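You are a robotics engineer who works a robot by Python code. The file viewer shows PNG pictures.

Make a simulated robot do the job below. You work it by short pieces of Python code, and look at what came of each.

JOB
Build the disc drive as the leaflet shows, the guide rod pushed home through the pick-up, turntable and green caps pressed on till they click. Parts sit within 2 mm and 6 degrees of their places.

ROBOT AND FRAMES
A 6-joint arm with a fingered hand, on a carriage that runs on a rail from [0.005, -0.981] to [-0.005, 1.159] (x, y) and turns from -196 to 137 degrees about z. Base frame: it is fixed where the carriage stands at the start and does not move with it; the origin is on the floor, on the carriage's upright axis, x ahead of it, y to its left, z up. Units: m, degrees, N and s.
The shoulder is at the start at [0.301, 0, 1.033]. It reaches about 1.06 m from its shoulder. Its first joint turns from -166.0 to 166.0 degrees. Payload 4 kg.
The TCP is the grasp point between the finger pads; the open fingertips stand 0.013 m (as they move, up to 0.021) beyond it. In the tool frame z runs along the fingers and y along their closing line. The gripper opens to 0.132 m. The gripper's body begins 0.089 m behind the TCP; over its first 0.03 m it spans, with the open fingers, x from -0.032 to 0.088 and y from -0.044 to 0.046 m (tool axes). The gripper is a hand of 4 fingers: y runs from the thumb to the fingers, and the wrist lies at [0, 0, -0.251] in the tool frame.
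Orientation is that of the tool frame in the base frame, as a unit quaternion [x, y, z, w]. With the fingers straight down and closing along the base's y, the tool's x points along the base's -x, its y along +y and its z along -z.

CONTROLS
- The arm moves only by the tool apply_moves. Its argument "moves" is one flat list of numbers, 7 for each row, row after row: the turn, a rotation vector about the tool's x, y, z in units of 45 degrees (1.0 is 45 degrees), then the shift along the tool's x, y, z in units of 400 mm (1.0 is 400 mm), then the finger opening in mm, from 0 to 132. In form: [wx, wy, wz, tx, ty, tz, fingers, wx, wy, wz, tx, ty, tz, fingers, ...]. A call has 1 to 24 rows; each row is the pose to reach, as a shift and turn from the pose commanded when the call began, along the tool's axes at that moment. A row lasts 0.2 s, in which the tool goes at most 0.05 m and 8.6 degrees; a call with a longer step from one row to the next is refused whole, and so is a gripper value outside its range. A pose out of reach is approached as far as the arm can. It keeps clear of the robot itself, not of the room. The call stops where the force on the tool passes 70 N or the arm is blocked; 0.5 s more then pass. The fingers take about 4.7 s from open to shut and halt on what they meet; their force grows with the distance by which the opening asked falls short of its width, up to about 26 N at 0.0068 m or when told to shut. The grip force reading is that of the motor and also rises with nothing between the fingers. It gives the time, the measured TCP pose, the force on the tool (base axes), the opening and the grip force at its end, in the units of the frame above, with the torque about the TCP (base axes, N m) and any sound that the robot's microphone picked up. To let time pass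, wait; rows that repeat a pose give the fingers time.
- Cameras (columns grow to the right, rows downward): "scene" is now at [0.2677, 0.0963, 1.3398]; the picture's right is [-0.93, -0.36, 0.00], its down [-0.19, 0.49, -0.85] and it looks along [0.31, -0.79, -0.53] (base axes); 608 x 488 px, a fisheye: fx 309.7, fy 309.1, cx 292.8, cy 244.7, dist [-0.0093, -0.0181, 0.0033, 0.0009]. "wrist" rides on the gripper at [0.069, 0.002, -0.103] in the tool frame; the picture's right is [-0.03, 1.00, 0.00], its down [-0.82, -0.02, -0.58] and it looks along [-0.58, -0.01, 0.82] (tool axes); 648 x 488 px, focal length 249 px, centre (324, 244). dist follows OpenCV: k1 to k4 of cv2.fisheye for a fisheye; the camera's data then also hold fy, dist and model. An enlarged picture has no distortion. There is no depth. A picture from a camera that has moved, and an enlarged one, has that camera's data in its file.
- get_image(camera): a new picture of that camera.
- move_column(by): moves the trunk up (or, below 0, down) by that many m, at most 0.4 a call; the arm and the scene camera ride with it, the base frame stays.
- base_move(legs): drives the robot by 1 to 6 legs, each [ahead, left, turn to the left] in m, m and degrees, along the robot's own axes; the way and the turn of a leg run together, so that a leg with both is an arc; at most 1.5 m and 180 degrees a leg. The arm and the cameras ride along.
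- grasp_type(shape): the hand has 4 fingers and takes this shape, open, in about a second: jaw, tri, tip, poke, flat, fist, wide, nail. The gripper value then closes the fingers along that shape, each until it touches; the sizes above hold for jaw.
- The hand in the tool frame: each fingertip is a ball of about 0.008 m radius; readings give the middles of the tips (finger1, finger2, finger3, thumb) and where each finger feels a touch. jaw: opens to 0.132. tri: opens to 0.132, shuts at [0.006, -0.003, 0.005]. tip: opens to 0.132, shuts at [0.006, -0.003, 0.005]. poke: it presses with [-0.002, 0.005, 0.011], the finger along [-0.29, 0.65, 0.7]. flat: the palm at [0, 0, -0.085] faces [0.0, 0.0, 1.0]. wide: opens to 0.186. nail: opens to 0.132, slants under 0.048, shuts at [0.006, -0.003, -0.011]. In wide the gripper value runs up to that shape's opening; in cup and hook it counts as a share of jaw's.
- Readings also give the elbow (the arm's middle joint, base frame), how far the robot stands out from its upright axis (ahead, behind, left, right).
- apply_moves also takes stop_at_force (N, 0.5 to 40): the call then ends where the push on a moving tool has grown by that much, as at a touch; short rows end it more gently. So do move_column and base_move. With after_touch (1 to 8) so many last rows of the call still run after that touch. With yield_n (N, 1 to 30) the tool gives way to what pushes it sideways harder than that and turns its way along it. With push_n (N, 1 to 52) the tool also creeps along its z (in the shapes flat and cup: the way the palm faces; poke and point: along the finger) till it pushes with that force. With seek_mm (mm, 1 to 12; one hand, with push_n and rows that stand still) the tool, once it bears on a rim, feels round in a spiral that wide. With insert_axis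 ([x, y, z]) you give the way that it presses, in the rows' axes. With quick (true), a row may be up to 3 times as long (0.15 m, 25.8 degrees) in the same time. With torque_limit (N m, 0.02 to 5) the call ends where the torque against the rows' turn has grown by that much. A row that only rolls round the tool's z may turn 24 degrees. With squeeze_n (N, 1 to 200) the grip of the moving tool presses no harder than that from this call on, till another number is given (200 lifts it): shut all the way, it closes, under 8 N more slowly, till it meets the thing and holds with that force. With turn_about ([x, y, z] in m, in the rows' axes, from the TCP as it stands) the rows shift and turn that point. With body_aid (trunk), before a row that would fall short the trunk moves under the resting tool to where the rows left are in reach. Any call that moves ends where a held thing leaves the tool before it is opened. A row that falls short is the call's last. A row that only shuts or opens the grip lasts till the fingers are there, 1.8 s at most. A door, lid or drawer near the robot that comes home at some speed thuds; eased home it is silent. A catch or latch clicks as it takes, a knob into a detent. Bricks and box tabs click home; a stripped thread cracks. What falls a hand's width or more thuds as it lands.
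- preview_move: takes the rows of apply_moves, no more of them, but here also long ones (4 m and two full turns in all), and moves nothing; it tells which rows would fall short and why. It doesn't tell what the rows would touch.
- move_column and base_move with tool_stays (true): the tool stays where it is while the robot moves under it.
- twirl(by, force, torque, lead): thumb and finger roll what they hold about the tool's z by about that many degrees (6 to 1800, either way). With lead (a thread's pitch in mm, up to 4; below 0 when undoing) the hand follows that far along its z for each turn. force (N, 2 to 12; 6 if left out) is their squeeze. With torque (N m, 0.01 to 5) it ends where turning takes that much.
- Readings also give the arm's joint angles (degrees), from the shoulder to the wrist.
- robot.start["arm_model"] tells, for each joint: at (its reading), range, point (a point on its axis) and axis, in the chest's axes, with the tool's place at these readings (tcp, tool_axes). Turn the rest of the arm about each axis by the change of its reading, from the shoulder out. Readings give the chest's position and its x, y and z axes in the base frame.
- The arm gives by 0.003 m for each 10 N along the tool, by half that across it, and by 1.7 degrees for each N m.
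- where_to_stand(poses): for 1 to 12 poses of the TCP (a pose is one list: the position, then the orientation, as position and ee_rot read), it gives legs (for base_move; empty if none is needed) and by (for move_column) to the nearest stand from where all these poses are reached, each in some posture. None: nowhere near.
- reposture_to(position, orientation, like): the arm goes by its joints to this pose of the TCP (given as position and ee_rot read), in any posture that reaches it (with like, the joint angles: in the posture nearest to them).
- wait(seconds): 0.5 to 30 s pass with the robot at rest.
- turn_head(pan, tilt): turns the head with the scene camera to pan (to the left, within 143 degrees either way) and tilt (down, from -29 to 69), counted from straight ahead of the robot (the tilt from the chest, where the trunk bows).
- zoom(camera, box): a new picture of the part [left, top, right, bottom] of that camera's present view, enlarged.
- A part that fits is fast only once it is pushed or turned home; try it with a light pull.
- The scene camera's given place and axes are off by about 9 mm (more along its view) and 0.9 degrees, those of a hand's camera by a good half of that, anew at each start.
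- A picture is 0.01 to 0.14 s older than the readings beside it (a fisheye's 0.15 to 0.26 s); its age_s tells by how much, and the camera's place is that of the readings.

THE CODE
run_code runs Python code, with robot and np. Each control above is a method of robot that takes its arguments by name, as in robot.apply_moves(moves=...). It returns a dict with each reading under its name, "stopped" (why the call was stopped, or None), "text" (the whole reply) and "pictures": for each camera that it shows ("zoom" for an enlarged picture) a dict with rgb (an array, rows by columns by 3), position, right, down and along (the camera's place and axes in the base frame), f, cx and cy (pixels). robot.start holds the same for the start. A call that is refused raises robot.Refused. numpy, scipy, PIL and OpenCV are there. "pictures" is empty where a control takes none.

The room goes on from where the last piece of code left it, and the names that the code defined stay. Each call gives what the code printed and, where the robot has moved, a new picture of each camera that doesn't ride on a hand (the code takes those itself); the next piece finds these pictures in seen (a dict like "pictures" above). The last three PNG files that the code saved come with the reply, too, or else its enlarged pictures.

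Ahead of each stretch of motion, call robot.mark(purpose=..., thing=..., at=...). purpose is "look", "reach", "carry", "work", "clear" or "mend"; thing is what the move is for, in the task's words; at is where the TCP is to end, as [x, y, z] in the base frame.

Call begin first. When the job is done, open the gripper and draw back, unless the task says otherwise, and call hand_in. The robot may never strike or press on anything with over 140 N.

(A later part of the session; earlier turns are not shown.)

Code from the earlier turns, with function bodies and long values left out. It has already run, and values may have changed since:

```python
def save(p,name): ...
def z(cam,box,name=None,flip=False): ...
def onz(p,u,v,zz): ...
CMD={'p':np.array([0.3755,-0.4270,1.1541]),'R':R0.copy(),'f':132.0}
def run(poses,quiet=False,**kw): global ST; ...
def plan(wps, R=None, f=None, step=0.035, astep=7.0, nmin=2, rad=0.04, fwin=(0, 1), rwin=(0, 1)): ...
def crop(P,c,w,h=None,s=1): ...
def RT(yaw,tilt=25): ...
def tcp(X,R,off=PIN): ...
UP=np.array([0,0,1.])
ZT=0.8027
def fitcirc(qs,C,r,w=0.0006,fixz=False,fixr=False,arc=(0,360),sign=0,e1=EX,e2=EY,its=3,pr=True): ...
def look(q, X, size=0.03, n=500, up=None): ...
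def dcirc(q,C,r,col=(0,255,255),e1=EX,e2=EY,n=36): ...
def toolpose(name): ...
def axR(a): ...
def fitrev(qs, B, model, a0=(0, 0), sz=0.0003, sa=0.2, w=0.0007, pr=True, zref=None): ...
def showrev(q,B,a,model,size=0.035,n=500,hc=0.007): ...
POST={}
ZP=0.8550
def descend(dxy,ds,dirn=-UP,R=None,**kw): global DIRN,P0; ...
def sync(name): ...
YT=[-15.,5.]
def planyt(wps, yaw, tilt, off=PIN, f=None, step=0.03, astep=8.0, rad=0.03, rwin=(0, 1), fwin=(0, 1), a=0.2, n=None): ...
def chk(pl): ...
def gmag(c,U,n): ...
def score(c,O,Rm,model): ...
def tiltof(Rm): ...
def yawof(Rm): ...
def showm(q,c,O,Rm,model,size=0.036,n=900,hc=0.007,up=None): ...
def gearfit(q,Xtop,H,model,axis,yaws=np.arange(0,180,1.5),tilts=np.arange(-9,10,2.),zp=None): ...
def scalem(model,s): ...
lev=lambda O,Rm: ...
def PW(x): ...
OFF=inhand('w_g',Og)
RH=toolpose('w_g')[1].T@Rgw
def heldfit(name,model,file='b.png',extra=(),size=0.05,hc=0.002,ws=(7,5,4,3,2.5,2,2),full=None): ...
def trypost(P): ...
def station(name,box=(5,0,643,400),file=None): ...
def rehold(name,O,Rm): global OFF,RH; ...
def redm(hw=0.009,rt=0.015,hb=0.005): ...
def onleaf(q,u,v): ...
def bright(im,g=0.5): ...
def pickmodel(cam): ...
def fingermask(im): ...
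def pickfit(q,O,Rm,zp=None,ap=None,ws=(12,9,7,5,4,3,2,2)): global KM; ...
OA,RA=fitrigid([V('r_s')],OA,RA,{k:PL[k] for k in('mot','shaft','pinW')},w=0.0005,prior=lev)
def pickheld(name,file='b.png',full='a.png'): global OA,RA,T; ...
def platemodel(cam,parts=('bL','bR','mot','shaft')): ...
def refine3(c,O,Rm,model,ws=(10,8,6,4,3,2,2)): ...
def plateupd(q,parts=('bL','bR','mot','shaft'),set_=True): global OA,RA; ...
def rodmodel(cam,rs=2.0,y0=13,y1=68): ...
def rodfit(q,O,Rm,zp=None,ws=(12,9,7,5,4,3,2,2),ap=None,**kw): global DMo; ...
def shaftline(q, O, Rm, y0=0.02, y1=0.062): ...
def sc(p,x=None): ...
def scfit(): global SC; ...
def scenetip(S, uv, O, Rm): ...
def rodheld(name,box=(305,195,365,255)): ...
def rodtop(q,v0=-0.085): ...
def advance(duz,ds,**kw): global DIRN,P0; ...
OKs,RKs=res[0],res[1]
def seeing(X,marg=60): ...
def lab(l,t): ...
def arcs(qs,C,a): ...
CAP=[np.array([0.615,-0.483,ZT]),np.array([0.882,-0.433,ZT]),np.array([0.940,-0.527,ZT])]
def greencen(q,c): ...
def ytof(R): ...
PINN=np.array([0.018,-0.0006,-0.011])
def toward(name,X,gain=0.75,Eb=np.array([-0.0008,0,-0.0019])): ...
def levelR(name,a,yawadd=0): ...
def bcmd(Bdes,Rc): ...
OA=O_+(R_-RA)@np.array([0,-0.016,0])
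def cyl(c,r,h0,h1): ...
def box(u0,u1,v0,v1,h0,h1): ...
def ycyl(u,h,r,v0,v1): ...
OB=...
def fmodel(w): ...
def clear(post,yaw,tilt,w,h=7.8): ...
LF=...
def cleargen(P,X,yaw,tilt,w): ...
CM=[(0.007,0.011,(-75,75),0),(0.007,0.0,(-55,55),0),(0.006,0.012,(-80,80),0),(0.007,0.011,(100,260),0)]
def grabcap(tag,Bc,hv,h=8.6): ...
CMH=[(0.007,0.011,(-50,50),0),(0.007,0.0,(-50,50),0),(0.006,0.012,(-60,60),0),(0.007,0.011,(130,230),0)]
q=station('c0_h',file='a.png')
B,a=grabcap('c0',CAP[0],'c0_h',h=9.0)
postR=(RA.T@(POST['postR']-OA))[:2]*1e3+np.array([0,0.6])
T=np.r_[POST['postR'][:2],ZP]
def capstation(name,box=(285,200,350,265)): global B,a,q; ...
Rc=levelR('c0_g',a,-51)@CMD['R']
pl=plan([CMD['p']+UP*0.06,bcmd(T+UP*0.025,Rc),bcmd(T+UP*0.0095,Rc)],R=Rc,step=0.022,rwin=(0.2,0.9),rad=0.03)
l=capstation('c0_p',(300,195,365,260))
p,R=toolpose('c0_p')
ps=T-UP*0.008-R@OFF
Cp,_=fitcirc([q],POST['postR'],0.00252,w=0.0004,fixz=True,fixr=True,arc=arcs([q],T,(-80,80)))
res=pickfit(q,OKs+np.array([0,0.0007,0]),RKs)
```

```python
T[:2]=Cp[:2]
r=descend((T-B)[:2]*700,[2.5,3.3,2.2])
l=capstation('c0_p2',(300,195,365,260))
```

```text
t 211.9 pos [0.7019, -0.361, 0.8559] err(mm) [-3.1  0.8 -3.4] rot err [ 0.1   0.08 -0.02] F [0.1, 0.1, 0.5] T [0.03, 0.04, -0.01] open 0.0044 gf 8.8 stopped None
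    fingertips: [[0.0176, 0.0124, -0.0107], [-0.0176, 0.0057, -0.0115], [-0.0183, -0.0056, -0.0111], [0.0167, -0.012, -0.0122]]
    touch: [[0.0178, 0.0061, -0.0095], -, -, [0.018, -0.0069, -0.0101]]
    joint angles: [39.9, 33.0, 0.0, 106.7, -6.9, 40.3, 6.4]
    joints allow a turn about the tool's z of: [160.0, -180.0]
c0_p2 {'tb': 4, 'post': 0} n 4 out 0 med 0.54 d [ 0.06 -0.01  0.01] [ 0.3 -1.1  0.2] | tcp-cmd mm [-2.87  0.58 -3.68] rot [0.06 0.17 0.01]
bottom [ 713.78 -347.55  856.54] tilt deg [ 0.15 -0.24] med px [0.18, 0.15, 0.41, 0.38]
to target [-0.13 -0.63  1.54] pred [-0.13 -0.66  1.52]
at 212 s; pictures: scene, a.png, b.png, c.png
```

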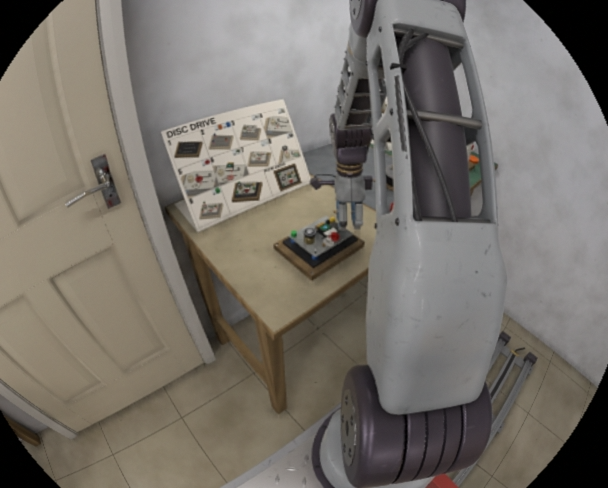

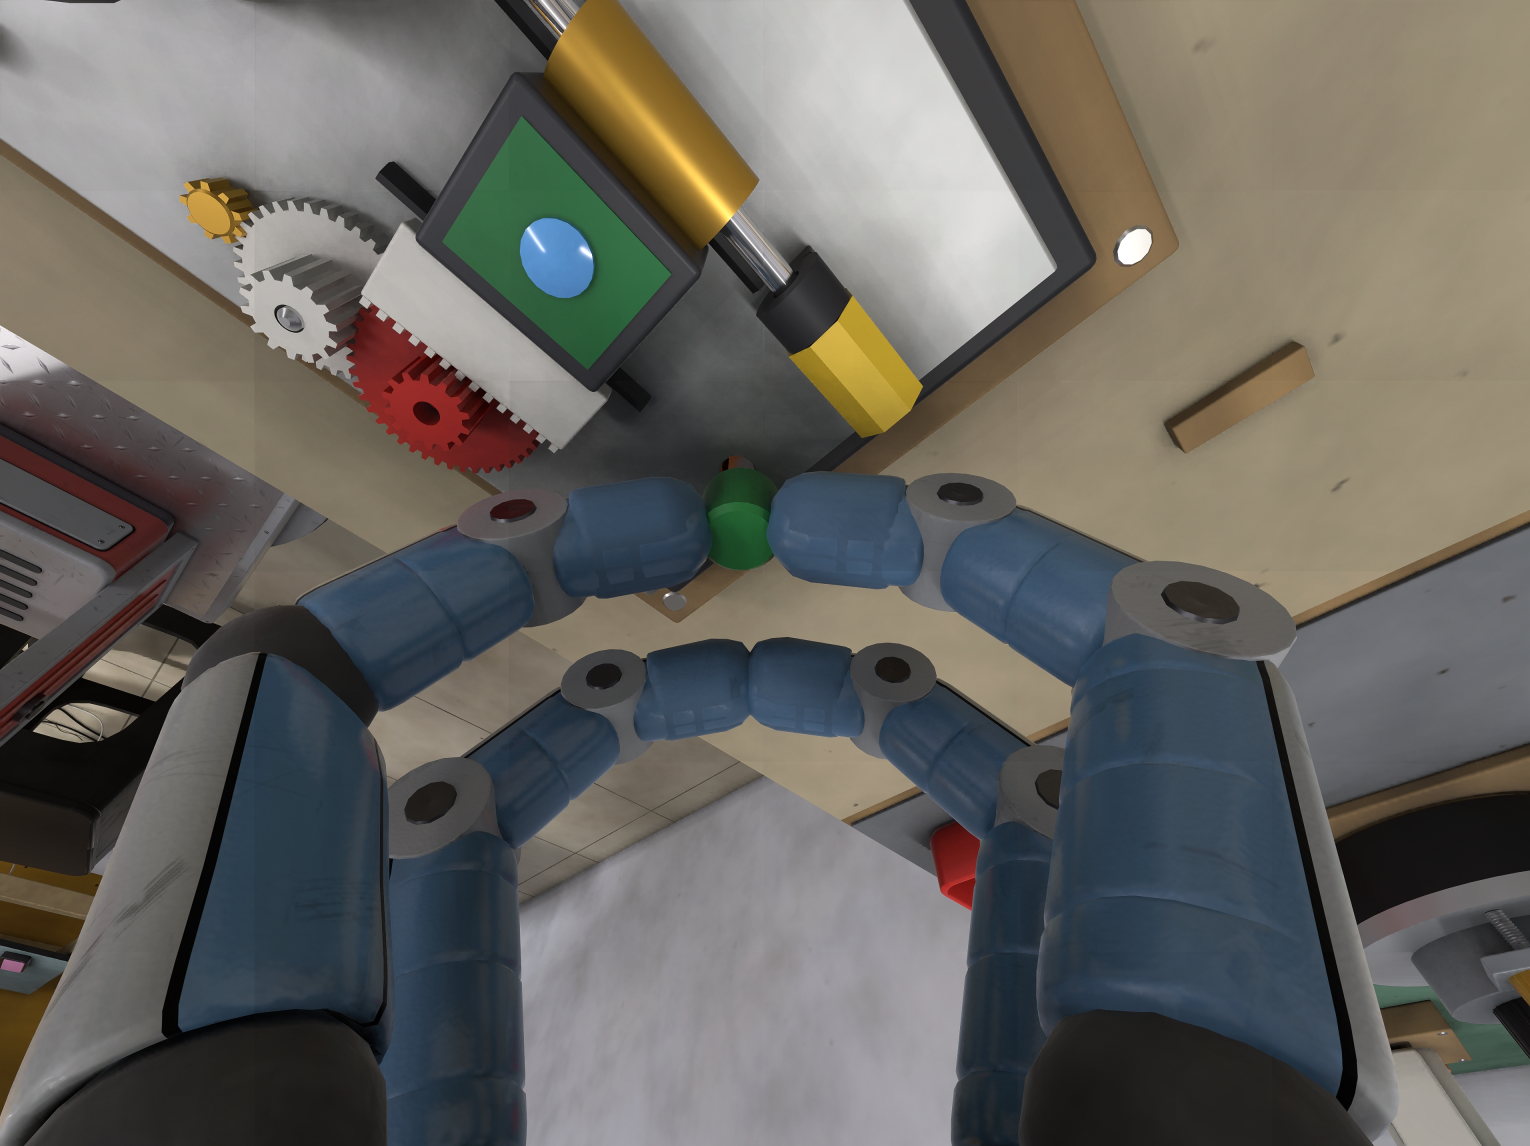

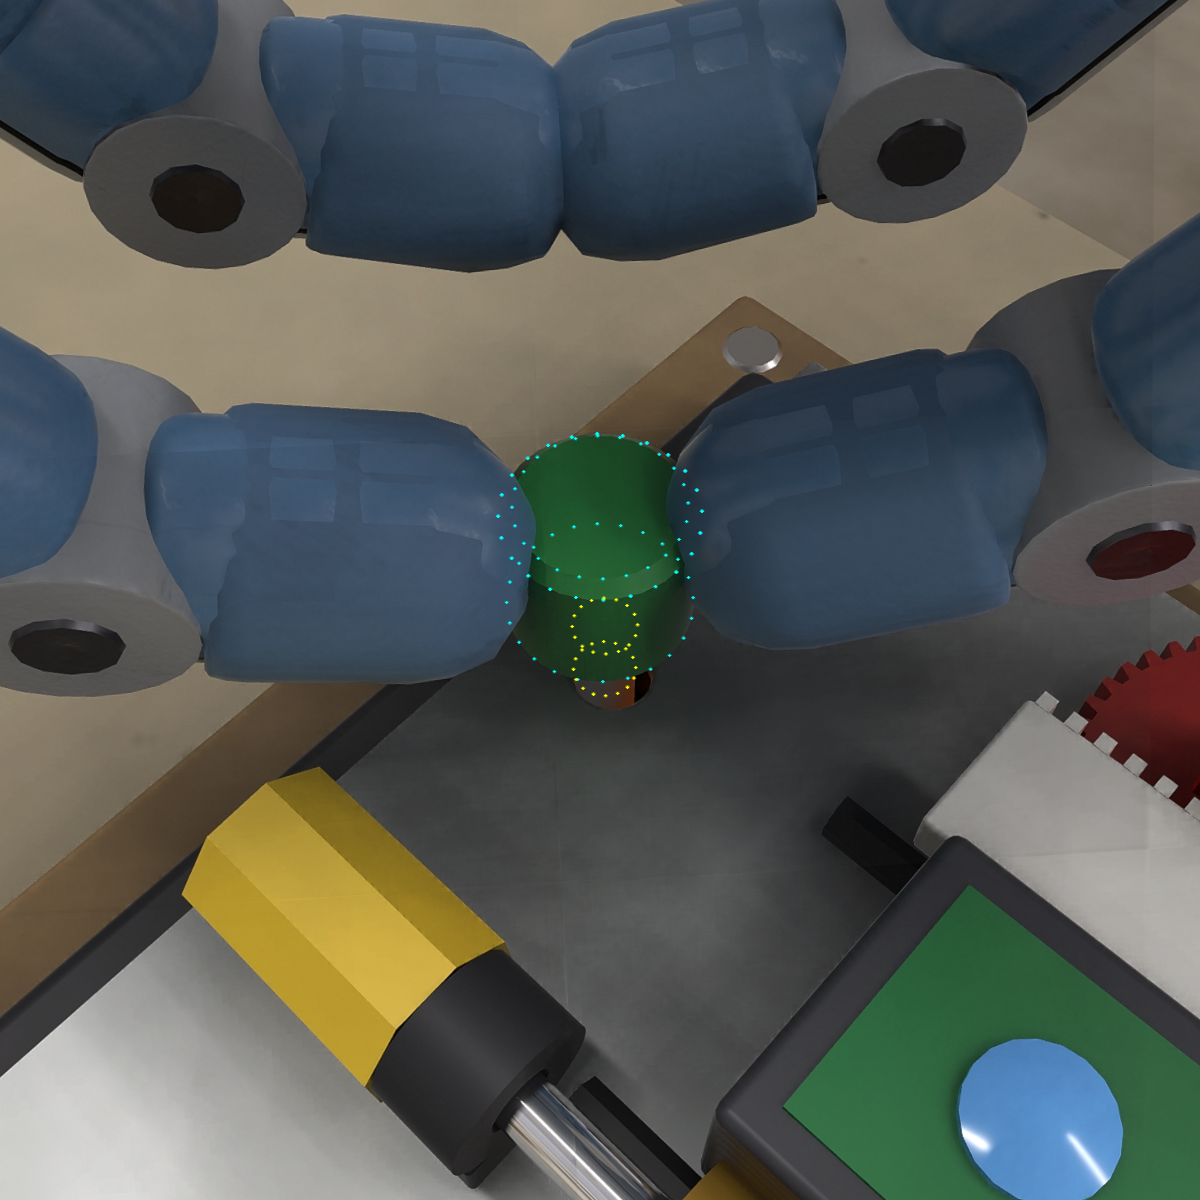

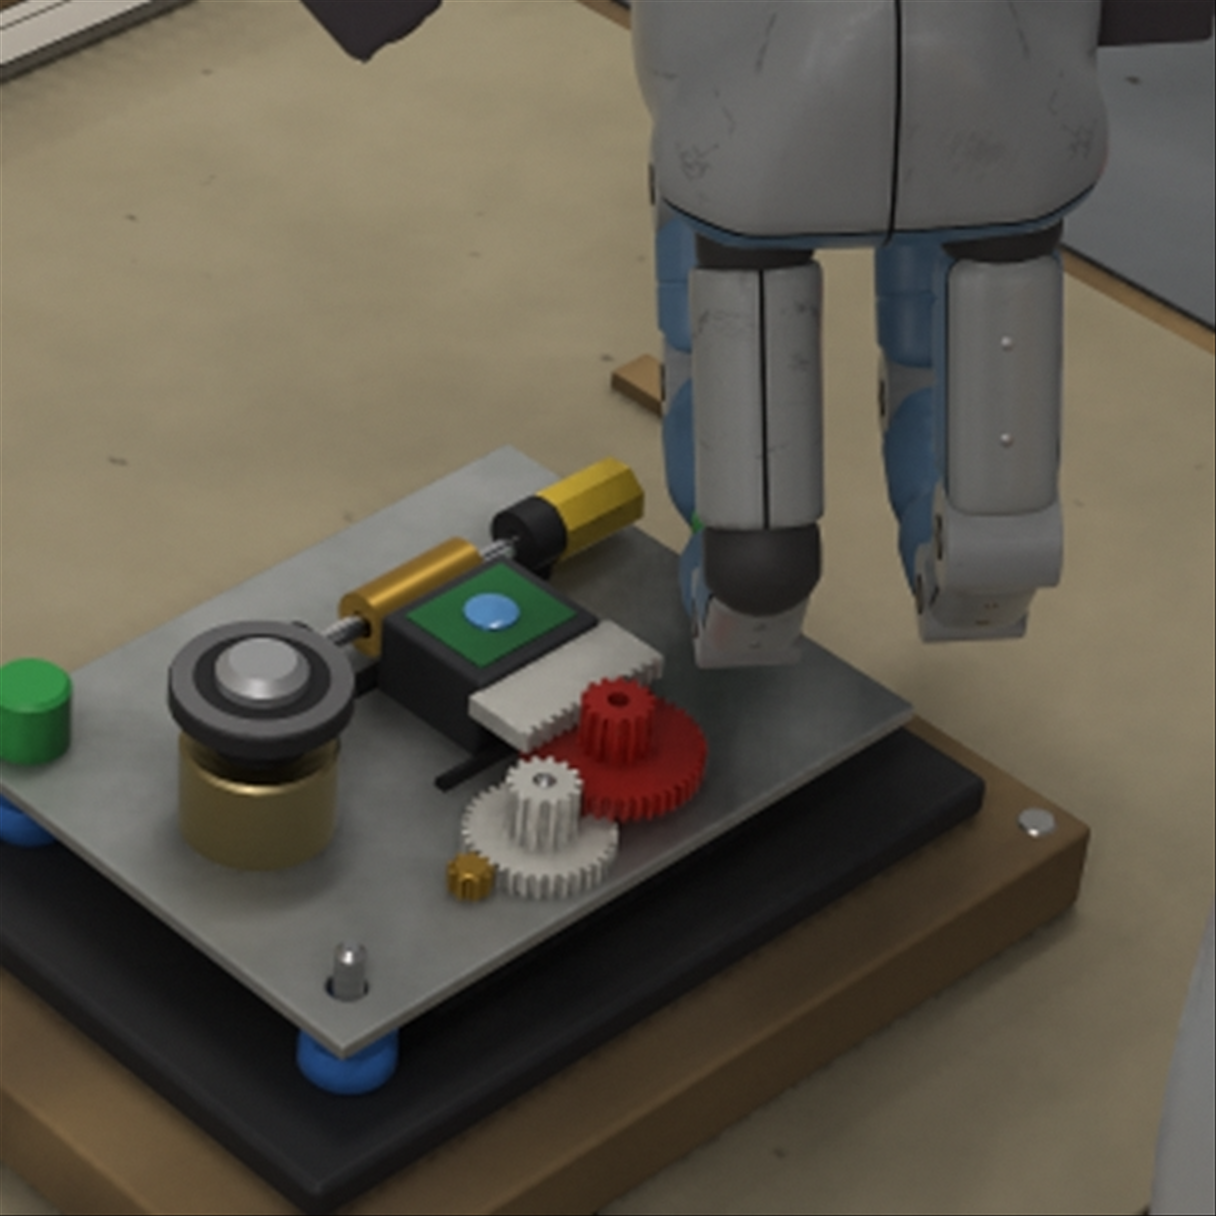

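```python
rehold('c0_p2',B,axR(a));E0=np.array([-0.0028,0.0009,-0.0037])
robot.mark(purpose='work',thing='green cap',at=(CMD['p']-UP*0.0096).tolist())
r=descend((T-B)[:2]*600,[1,1.5,2,2,1.5,1.2,1.2,1.2,1,1,1,1,0.8,0.8],stop_at_force=11,squeeze_n=14)
l=capstation('c0_s',(300,195,365,260))
```

```text
t 214.8 pos [0.7028, -0.3597, 0.8454] err(mm) [0. 0. 0.] rot err [ 0.39 -0.29 -0.06] F [-1.1, 0.9, 2.0] T [0.02, -0.03, 0.03] open 0.0029 gf 14.0 stopped stopped in row 12: the force on the tool changed by as much as was asked; the commanded pose now lies on the row's line, as far along as the tool got
    fingertips: [[0.0176, 0.0124, -0.0107], [-0.0176, 0.0057, -0.0115], [-0.0181, -0.0051, -0.0106], [0.0185, -0.0108, -0.0102]]
    touch: [[0.0168, 0.0079, -0.0081], -, -, [0.0173, -0.007, -0.0096]]
    joint angles: [40.0, 33.8, 0.0, 107.1, -6.4, 39.0, 6.0]
    joints allow a turn about the tool's z of: [160.0, -180.0]
    heard: snap
    stopped in row 12: the force on the tool changed by as much as was asked; the commanded pose now lies on the row's line, as far along as the tool got
c0_s {'tb': 3, 'post': 0} n 3 out 0 med 0.22 d [-0.02  0.03  0.08] [-0.4 -0.8 -1.3] | tcp-cmd mm [-2.54  0.89 -2.49] rot [ 0.27 -0.25  0.09]
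bottom [ 714.08 -346.91  847.78] tilt deg [ 0.25 -0.09] med px [0.31, 0.14, 0.28, 0.26]
to target [ 0.17  0.01 -7.22] pred [ 0.25  0.07 -7.35]
at 215 s; pictures: scene, a.png, b.png, c.png
```

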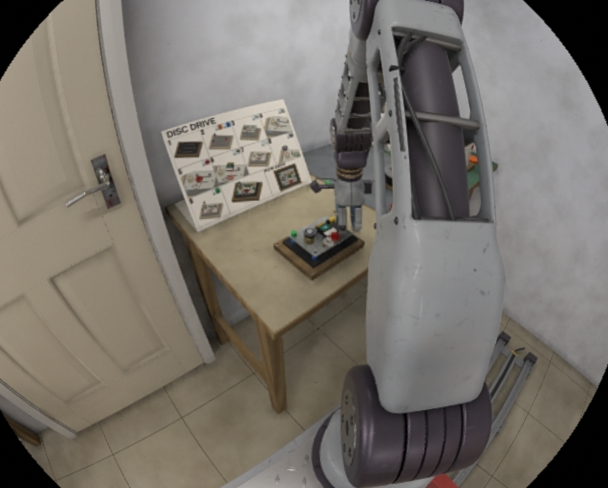

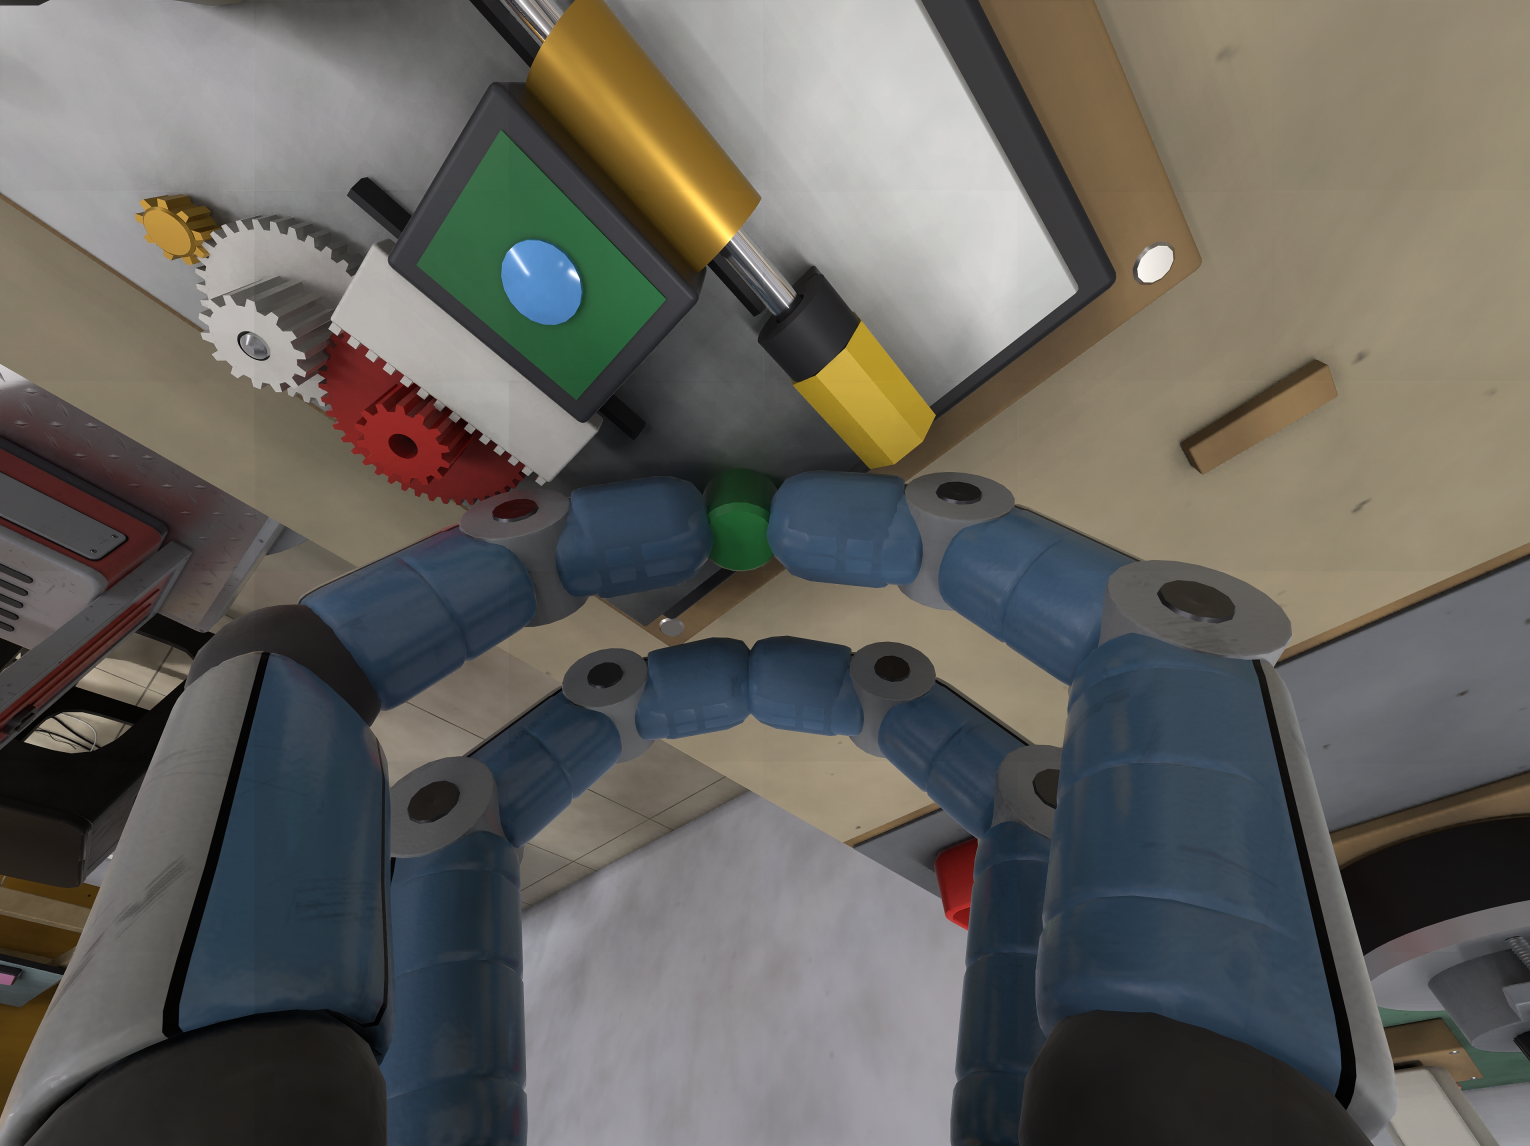

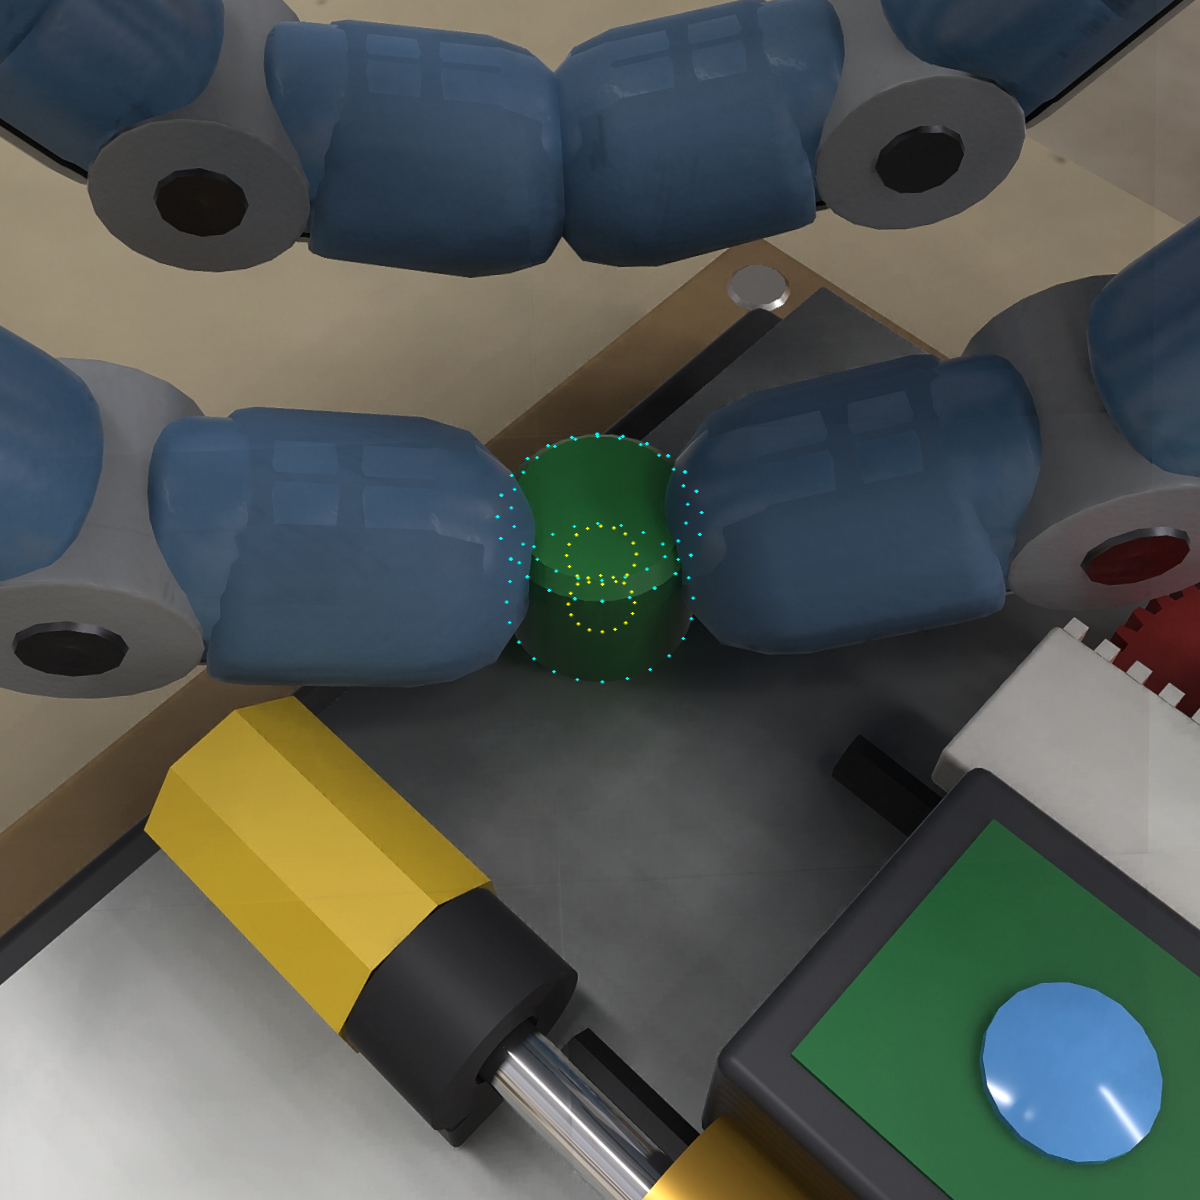

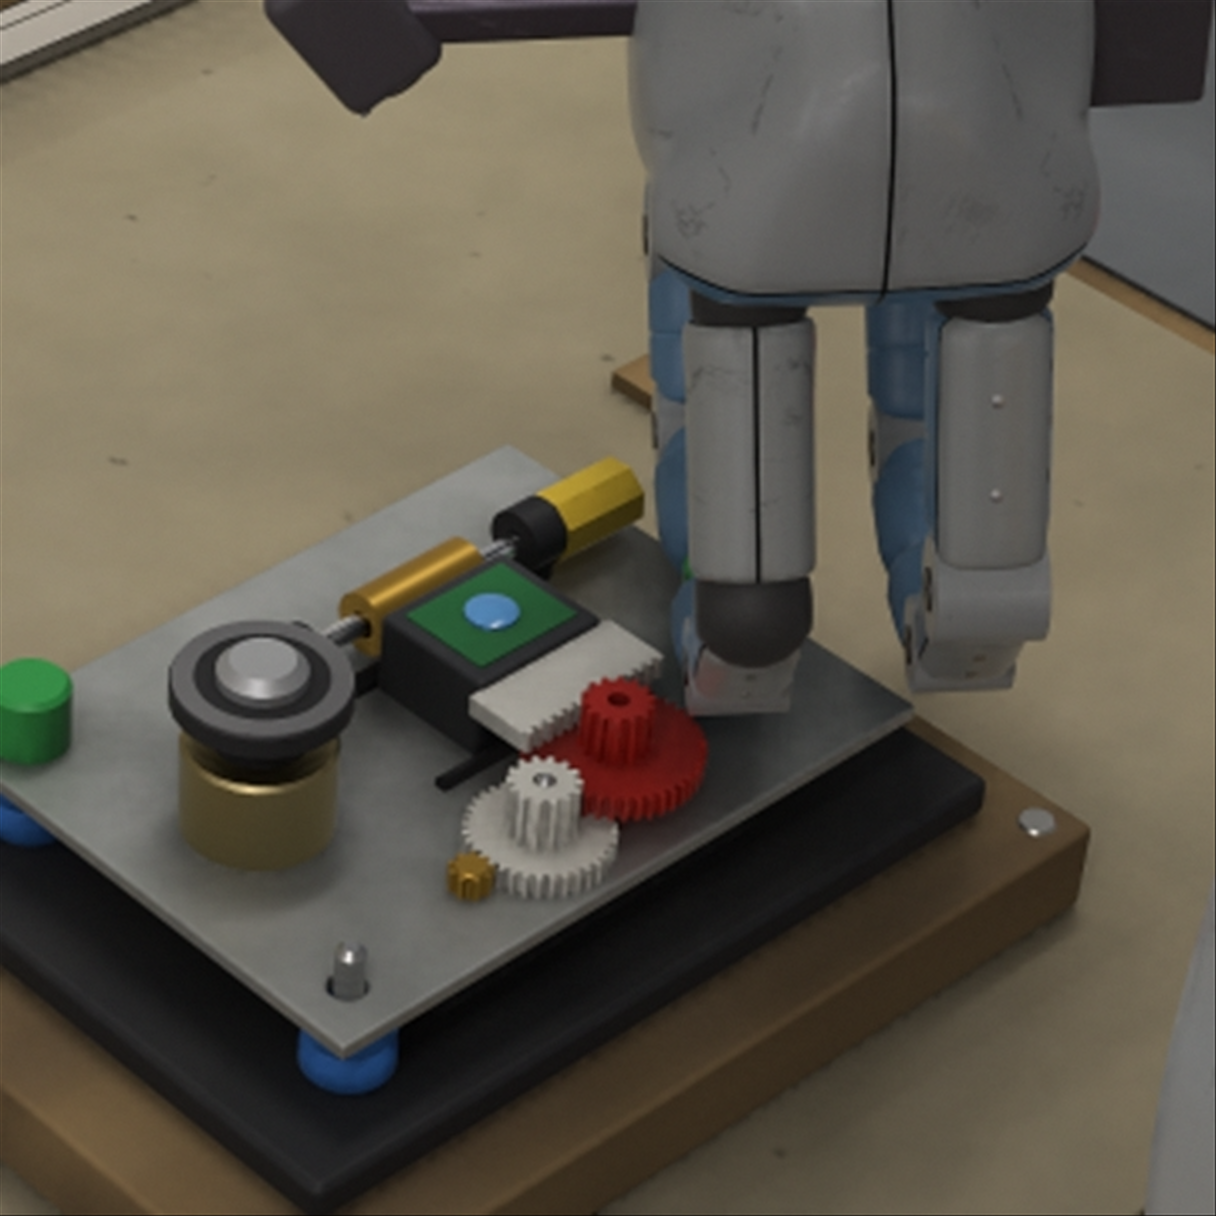

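```python
res=pickfit(q,res[0],res[1]);print('cap bottom over pick-up base',(B[2]-res[0][2])*1e3)
robot.mark(purpose='work',thing='green cap',at=(CMD['p']+UP*0.001).tolist())
r=descend([-0.1,0.1],[-1.1,-1.1,-1.0,0,0])
q=station('c0_u');B,a=fitrev([q],B,CMH,a0=a,sz=0.0005,w=0.0008);print((B-T)*1e3)
res=pickfit(q,res[0],res[1]);print('cap bottom over pick-up base',(B[2]-res[0][2])*1e3)
save(look(q,B,0.09,700,UP),'a.png')
```

```text
pick-up [ 725.51 -302.66  847.26] [ 0.12 -0.39] 0.26 med 0.38 n 179
cap bottom over pick-up base 0.51893361262767
t 215.8 pos [0.7026, -0.3587, 0.8482] err(mm) [-2.4  2.6 -5.3] rot err [ 0.24 -0.23  0.09] F [-2.9, 1.0, -1.4] T [0.0, 0.0, 0.03] open 0.0023 gf 14.2 stopped None
    mean force: [-2.67, 1.31, -2.31]
    fingertips: [[0.0184, 0.0115, -0.0099], [-0.0176, 0.0057, -0.0115], [-0.0181, -0.0051, -0.0106], [0.0185, -0.0108, -0.0102]]
    touch: [[0.0175, 0.0076, -0.0081], -, -, [0.0177, -0.0067, -0.0081]]
    joint angles: [39.9, 33.7, 0.0, 107.0, -6.7, 39.3, 6.2]
    joints allow a turn about the tool's z of: [160.0, -180.0]
c0_u {'tb': 3, 'post': 0} n 3 out 0 med 0.27 d [ 0.03 -0.07 -0.02] [ 0.2  1.2 -0.5] | tcp-cmd mm [-2.2   0.91 -5.6 ] rot [ 0.15 -0.05  0.14]
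bottom [ 714.18 -346.87  847.78] tilt deg [ 0.27 -0.03] med px [0.28, 0.18, 0.28, 0.21]
[ 0.2733  0.0437 -7.2159]
pick-up [ 725.61 -302.68  847.21] [ 0.08 -0.35] 0.24 med 0.37 n 181
cap bottom over pick-up base 0.5729043060489492
at 216 s; pictures: scene, a.png
```

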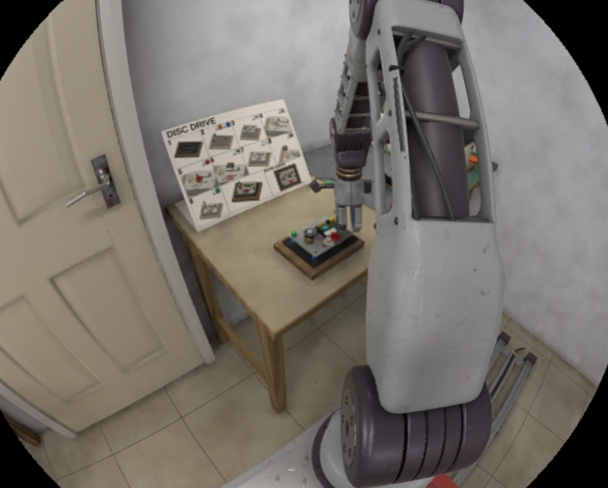

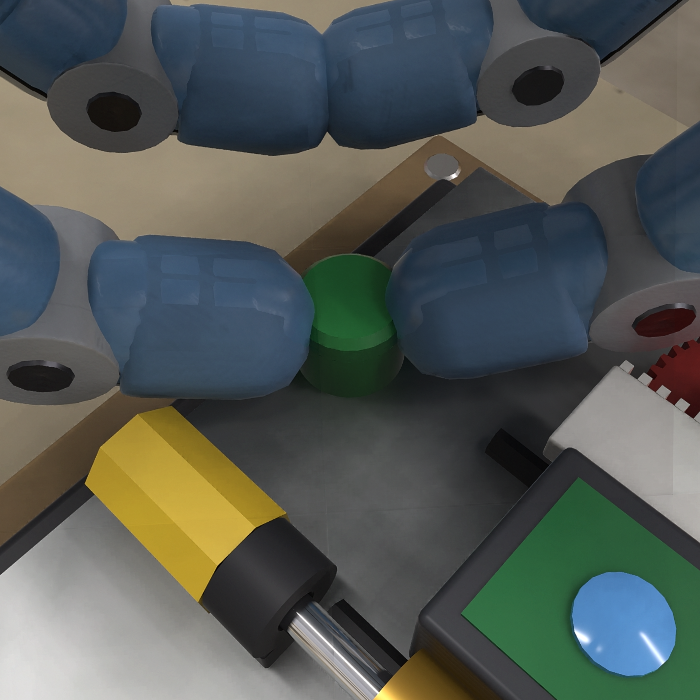

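```python
robot.mark(purpose='clear',thing='green cap',at=(CMD['p']+UP*0.04).tolist())
r=run([(CMD['p']+np.array([-0.0006,-0.0001,-0.0008]),CMD['R'],20)],quiet=True,squeeze_n=9)
YT[:]=ytof(CMD['R']);pin0=CMD['p']+CMD['R']@PINN;print(YT)
EB=np.array([-0.0028,0.0010,-0.004])
pl=planyt([pin0+UP*0.045+np.array([-0.002,-0.002,0]),CAP[2]+UP*0.075+np.array([-0.025,0.005,0]),CAP[2]+UP*0.027-EB],-92,21,off=PINN,f=25,rwin=(0.25,0.85),fwin=(0.2,0.5),rad=0.025)
chk(pl)
def pathclear(pl,P,w):
    out=[]
    for p,R,f in pl:
        L=(P-p*1e3)@R;m=1e9
        for a_,b_,ra,rb in fmodel(w):
            L2=L.copy();dx=L[:,0]-a_[0];L2[:,0]=a_[0]+np.sign(dx)*np.maximum(np.abs(dx)-2.5,0)
            t=np.clip((L2-a_)@(b_-a_)/((b_-a_)@(b_-a_)),0,1);m=min(m,(np.linalg.norm(L2-a_-t[:,None]*(b_-a_),axis=1)-ra-(rb-ra)*t).min())
        out.append(round(m))
    return out
ASM=np.vstack(list(OB.values()))@RA.T+np.array([725.5,-235.9,847.13])
print(pathclear([(p+EB,R,f) for p,R,f in pl],LF,20.5));print(pathclear([(p+EB,R,f) for p,R,f in pl],ASM,18))
```

```text
[np.float64(-130.99856860264805), np.float64(4.423771072543526)]
rows 16 max step mm 31.206696603876217 deg 5.517331087468568
q end [ 35.5  75.2  -0.   26.5 -18.9  67.5 -27.9   0. ] max dq [0.7 4.7 0.  8.6 2.3 3.1 5.1 0. ] min [ 35.5  30.9  -0.   26.5 -19.2  41.  -27.9   0. ] max [ 40.2  75.2  -0.  106.   -6.   67.5   6.2   0. ]
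every row is in reach
fingertips at the last pose, as now bent (base frame): [[0.964, -0.531, 0.829], [0.962, -0.564, 0.843], [0.926, -0.563, 0.843], [0.926, -0.529, 0.83]]
[219, 224, 231, 221, 200, 177, 153, 130, 108, 86, 65, 46, 28, 19, 16, 15]
[2, 9, 24, 36, 32, 38, 53, 69, 90, 115, 143, 170, 187, 193, 197, 199]
at 217 s; pictures: scene
```

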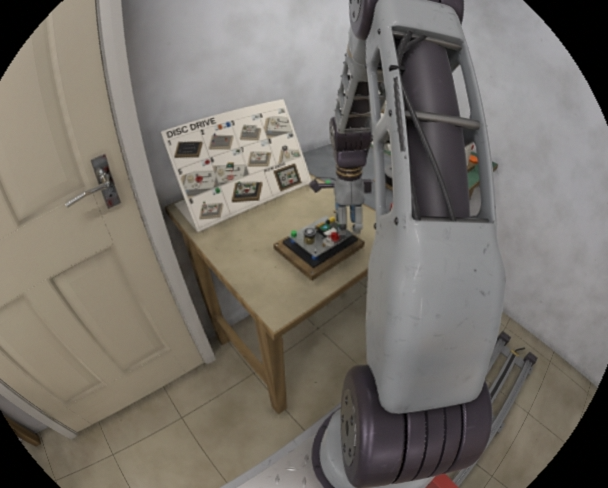

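```python
robot.mark(purpose='reach',thing='green cap',at=tcp(CAP[2]+UP*0.009,RT(-92,21),PINN).tolist())
r=run(pl);YT[:]=[-92,21]
q=station('c2_h',file='a.png')
B,a=fitrev([q],CAP[2],CM,sz=0.0001,w=0.001);p,R=toolpose('c2_h');print('pinch-B',(p+R@PINN-B)*1e3)
save(showrev(q,B,a,CM,0.06,700),'b.png')
save(crop(z('scene',[280,150,370,265]),(304,304),608,608,2),'c.png')
```

```text
t 220.8 pos [0.9451, -0.5504, 0.825] err(mm) [-0.9  1.8 -6.2] rot err [0.05 0.04 0.01] F [1.2, -0.5, -0.3] T [-0.04, -0.02, -0.01] open 0.0239 gf 0.1 stopped None
    fingertips: [[0.018, 0.0196, -0.0107], [-0.0177, 0.0196, -0.0109], [-0.0183, -0.0205, -0.0095], [0.0185, -0.0206, -0.0103]]
    joint angles: [35.4, 74.4, 0.0, 29.0, -19.1, 66.1, -27.2]
    joints allow a turn about the tool's z of: [200.0, -140.0]
c2_h {'tb': 2, 'post': 0} n 2 out 0 med 0.17 d [-0.   -0.01  0.04] [ 0.7 -1.2 -0.1] | tcp-cmd mm [-1.6   0.83 -4.95] rot [ 0.12  0.07 -0.01]
bottom [ 943.36 -530.38  804.17] tilt deg [ 0.11 -0.07] med px [0.3, 0.3, 0.3, 0.28]
pinch-B [ 1.1535 -0.2512 25.9709]
at 221 s; pictures: scene, a.png, b.png, c.png
```

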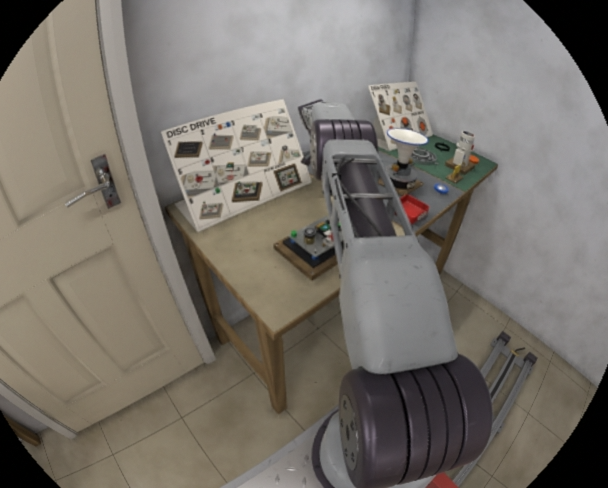

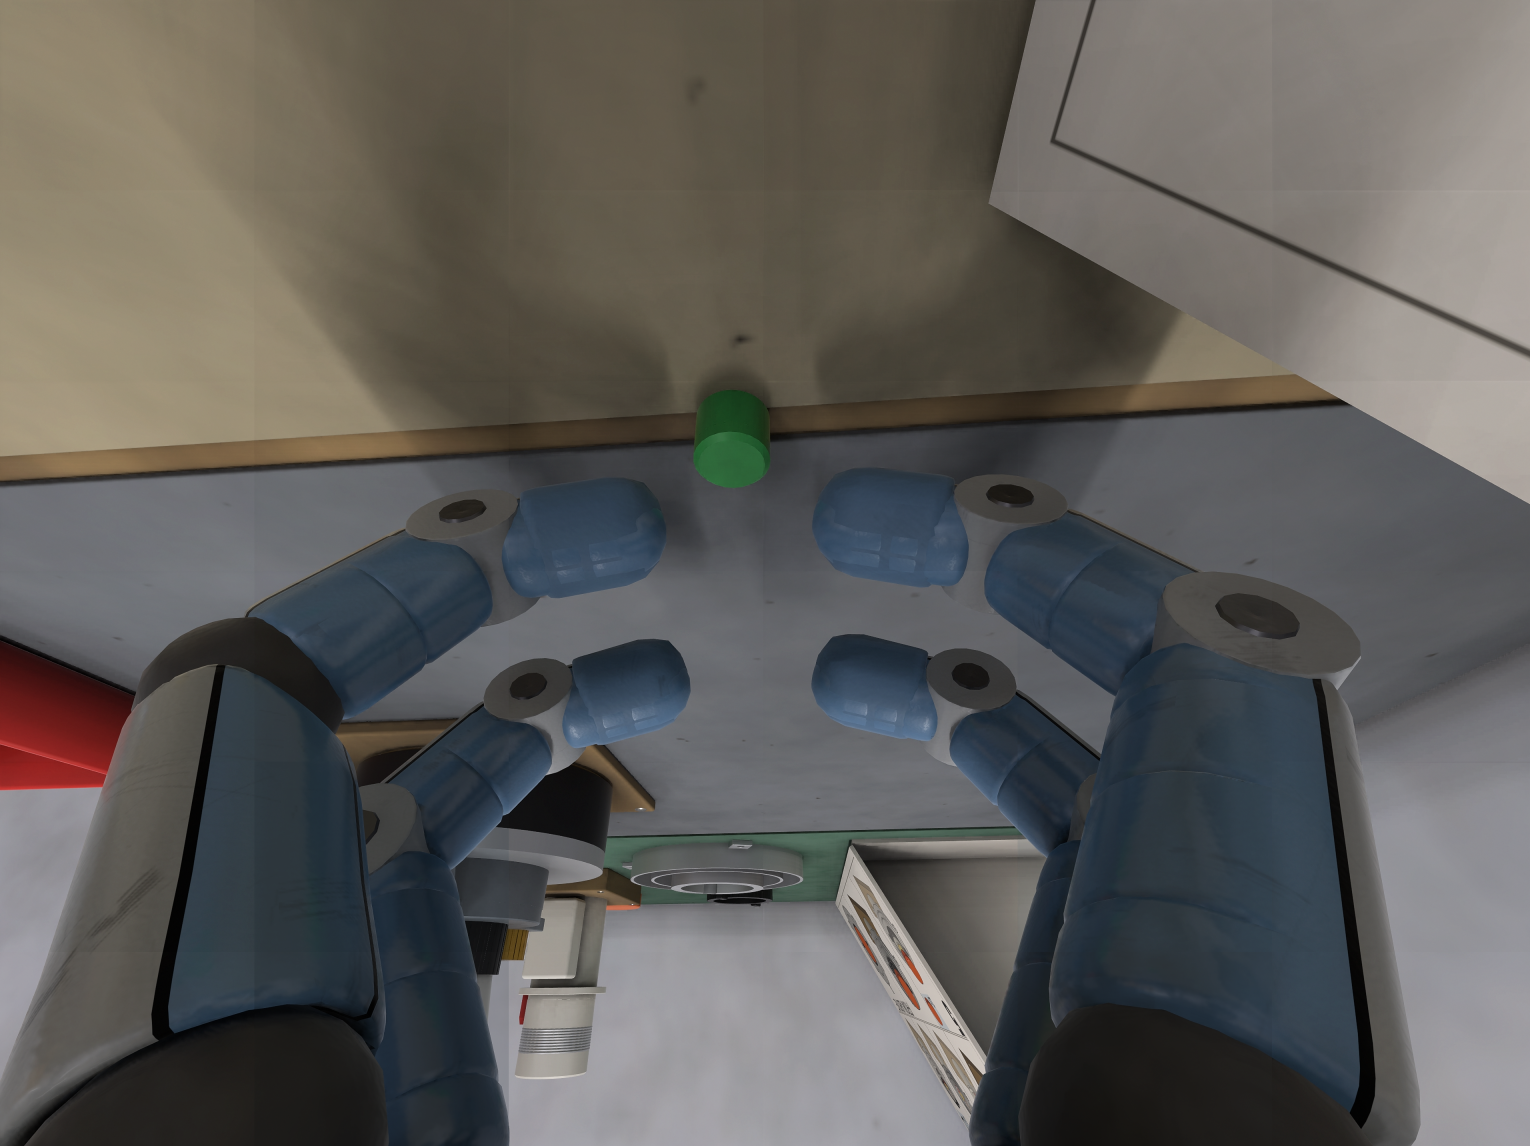

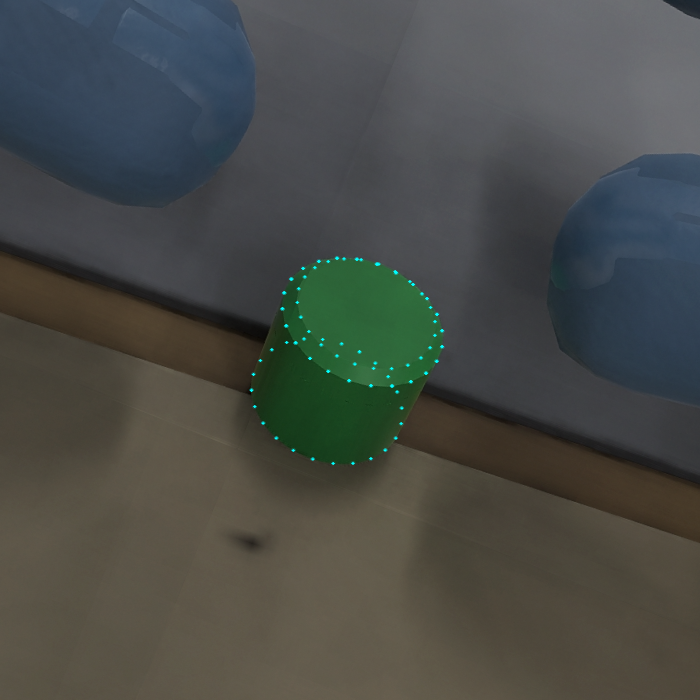

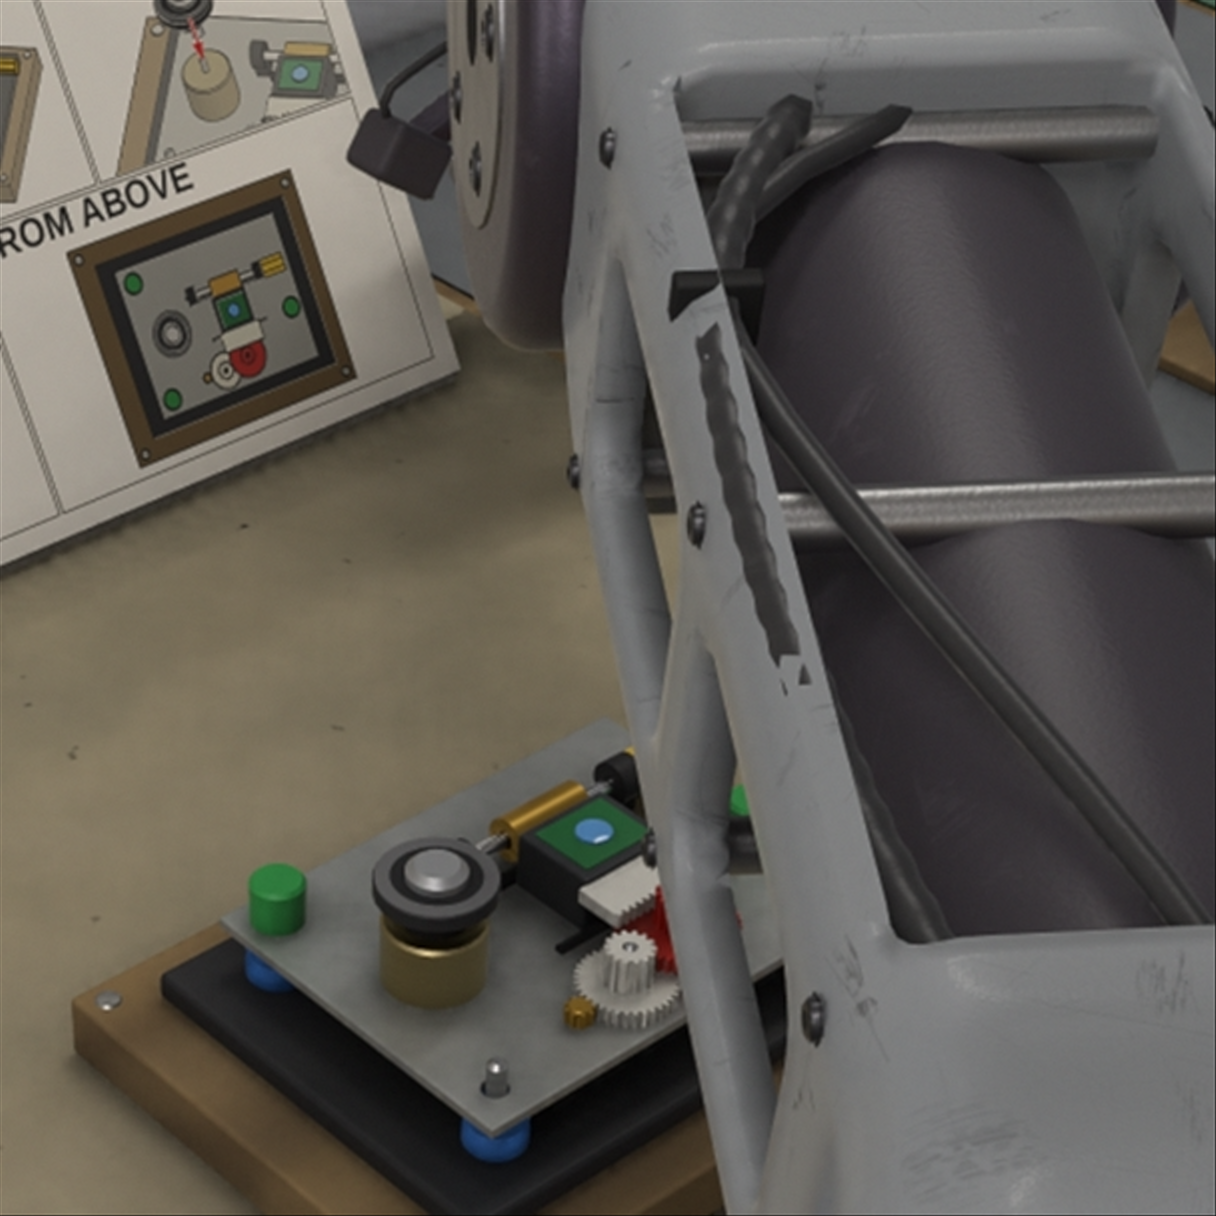

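```python
CAP[2]=np.r_[B[:2],ZT]
CMH=[(0.007,0.011,(-50,50),0),(0.007,0.0,(-50,50),0),(0.006,0.012,(-60,60),0),(0.006,0.012,(145,215),0)]
CM=[(0.007,0.011,(-75,75),0),(0.007,0.0,(-55,55),0),(0.006,0.012,(-80,80),0),(0.006,0.012,(140,220),0)]
B,a=grabcap('c2',CAP[2],'c2_h',h=8.8)
```

```text
c2_g0 {'tb': 2, 'post': 0} n 2 out 0 med 0.10 d [-0.    0.    0.03] [-0.3 -0.3  0.9] | tcp-cmd mm [-1.46 -0.12 -4.49] rot [ 0.13  0.14 -0.06]
bottom [ 943.3  -530.35  804.21] tilt deg [0.15 0.  ] med px [0.24, 0.2, 0.43, 0.33]
pinch-B [ 0.3348 -1.0042  9.5964] F [0.4, 0.6, -0.8]
t 224.3 pos [0.9422, -0.5494, 0.809] err(mm) [-2.6  2.  -5. ] rot err [0.05 0.04 0.01] F [0.4, -1.0, 0.1] T [-0.01, 0.0, 0.0] open 0.004 gf 9.1 stopped None
    fingertips: [[0.0184, 0.0117, -0.0111], [-0.018, 0.0048, -0.011], [-0.0177, -0.0061, -0.0111], [0.0179, -0.0126, -0.0113]]
    touch: [[0.0191, 0.0066, -0.0099], -, -, [0.019, -0.0081, -0.0107]]
    joint angles: [35.5, 74.7, 0.0, 30.7, -19.4, 64.1, -26.5]
    joints allow a turn about the tool's z of: [190.0, -140.0]
c2_g {'tb': 2, 'post': 0} n 2 out 0 med 0.04 d [-0.01  0.   -0.01] [-0.4 -1.5  0.4] | tcp-cmd mm [-2.21  0.42 -4.51] rot [ 0.12  0.17 -0.08]
bottom [ 942.92 -529.95  804.65] tilt deg [-0.32  0.22] med px [0.3, 0.33, 0.34, 0.28]
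bottom [ 942.92 -529.98  804.62] tilt deg [-0.32  0.2 ] med px [0.26, 0.37, 0.36, 0.31]
pinch-B [-0.2073 -0.2745  8.7298]
at 224 s; pictures: scene, a.png
```

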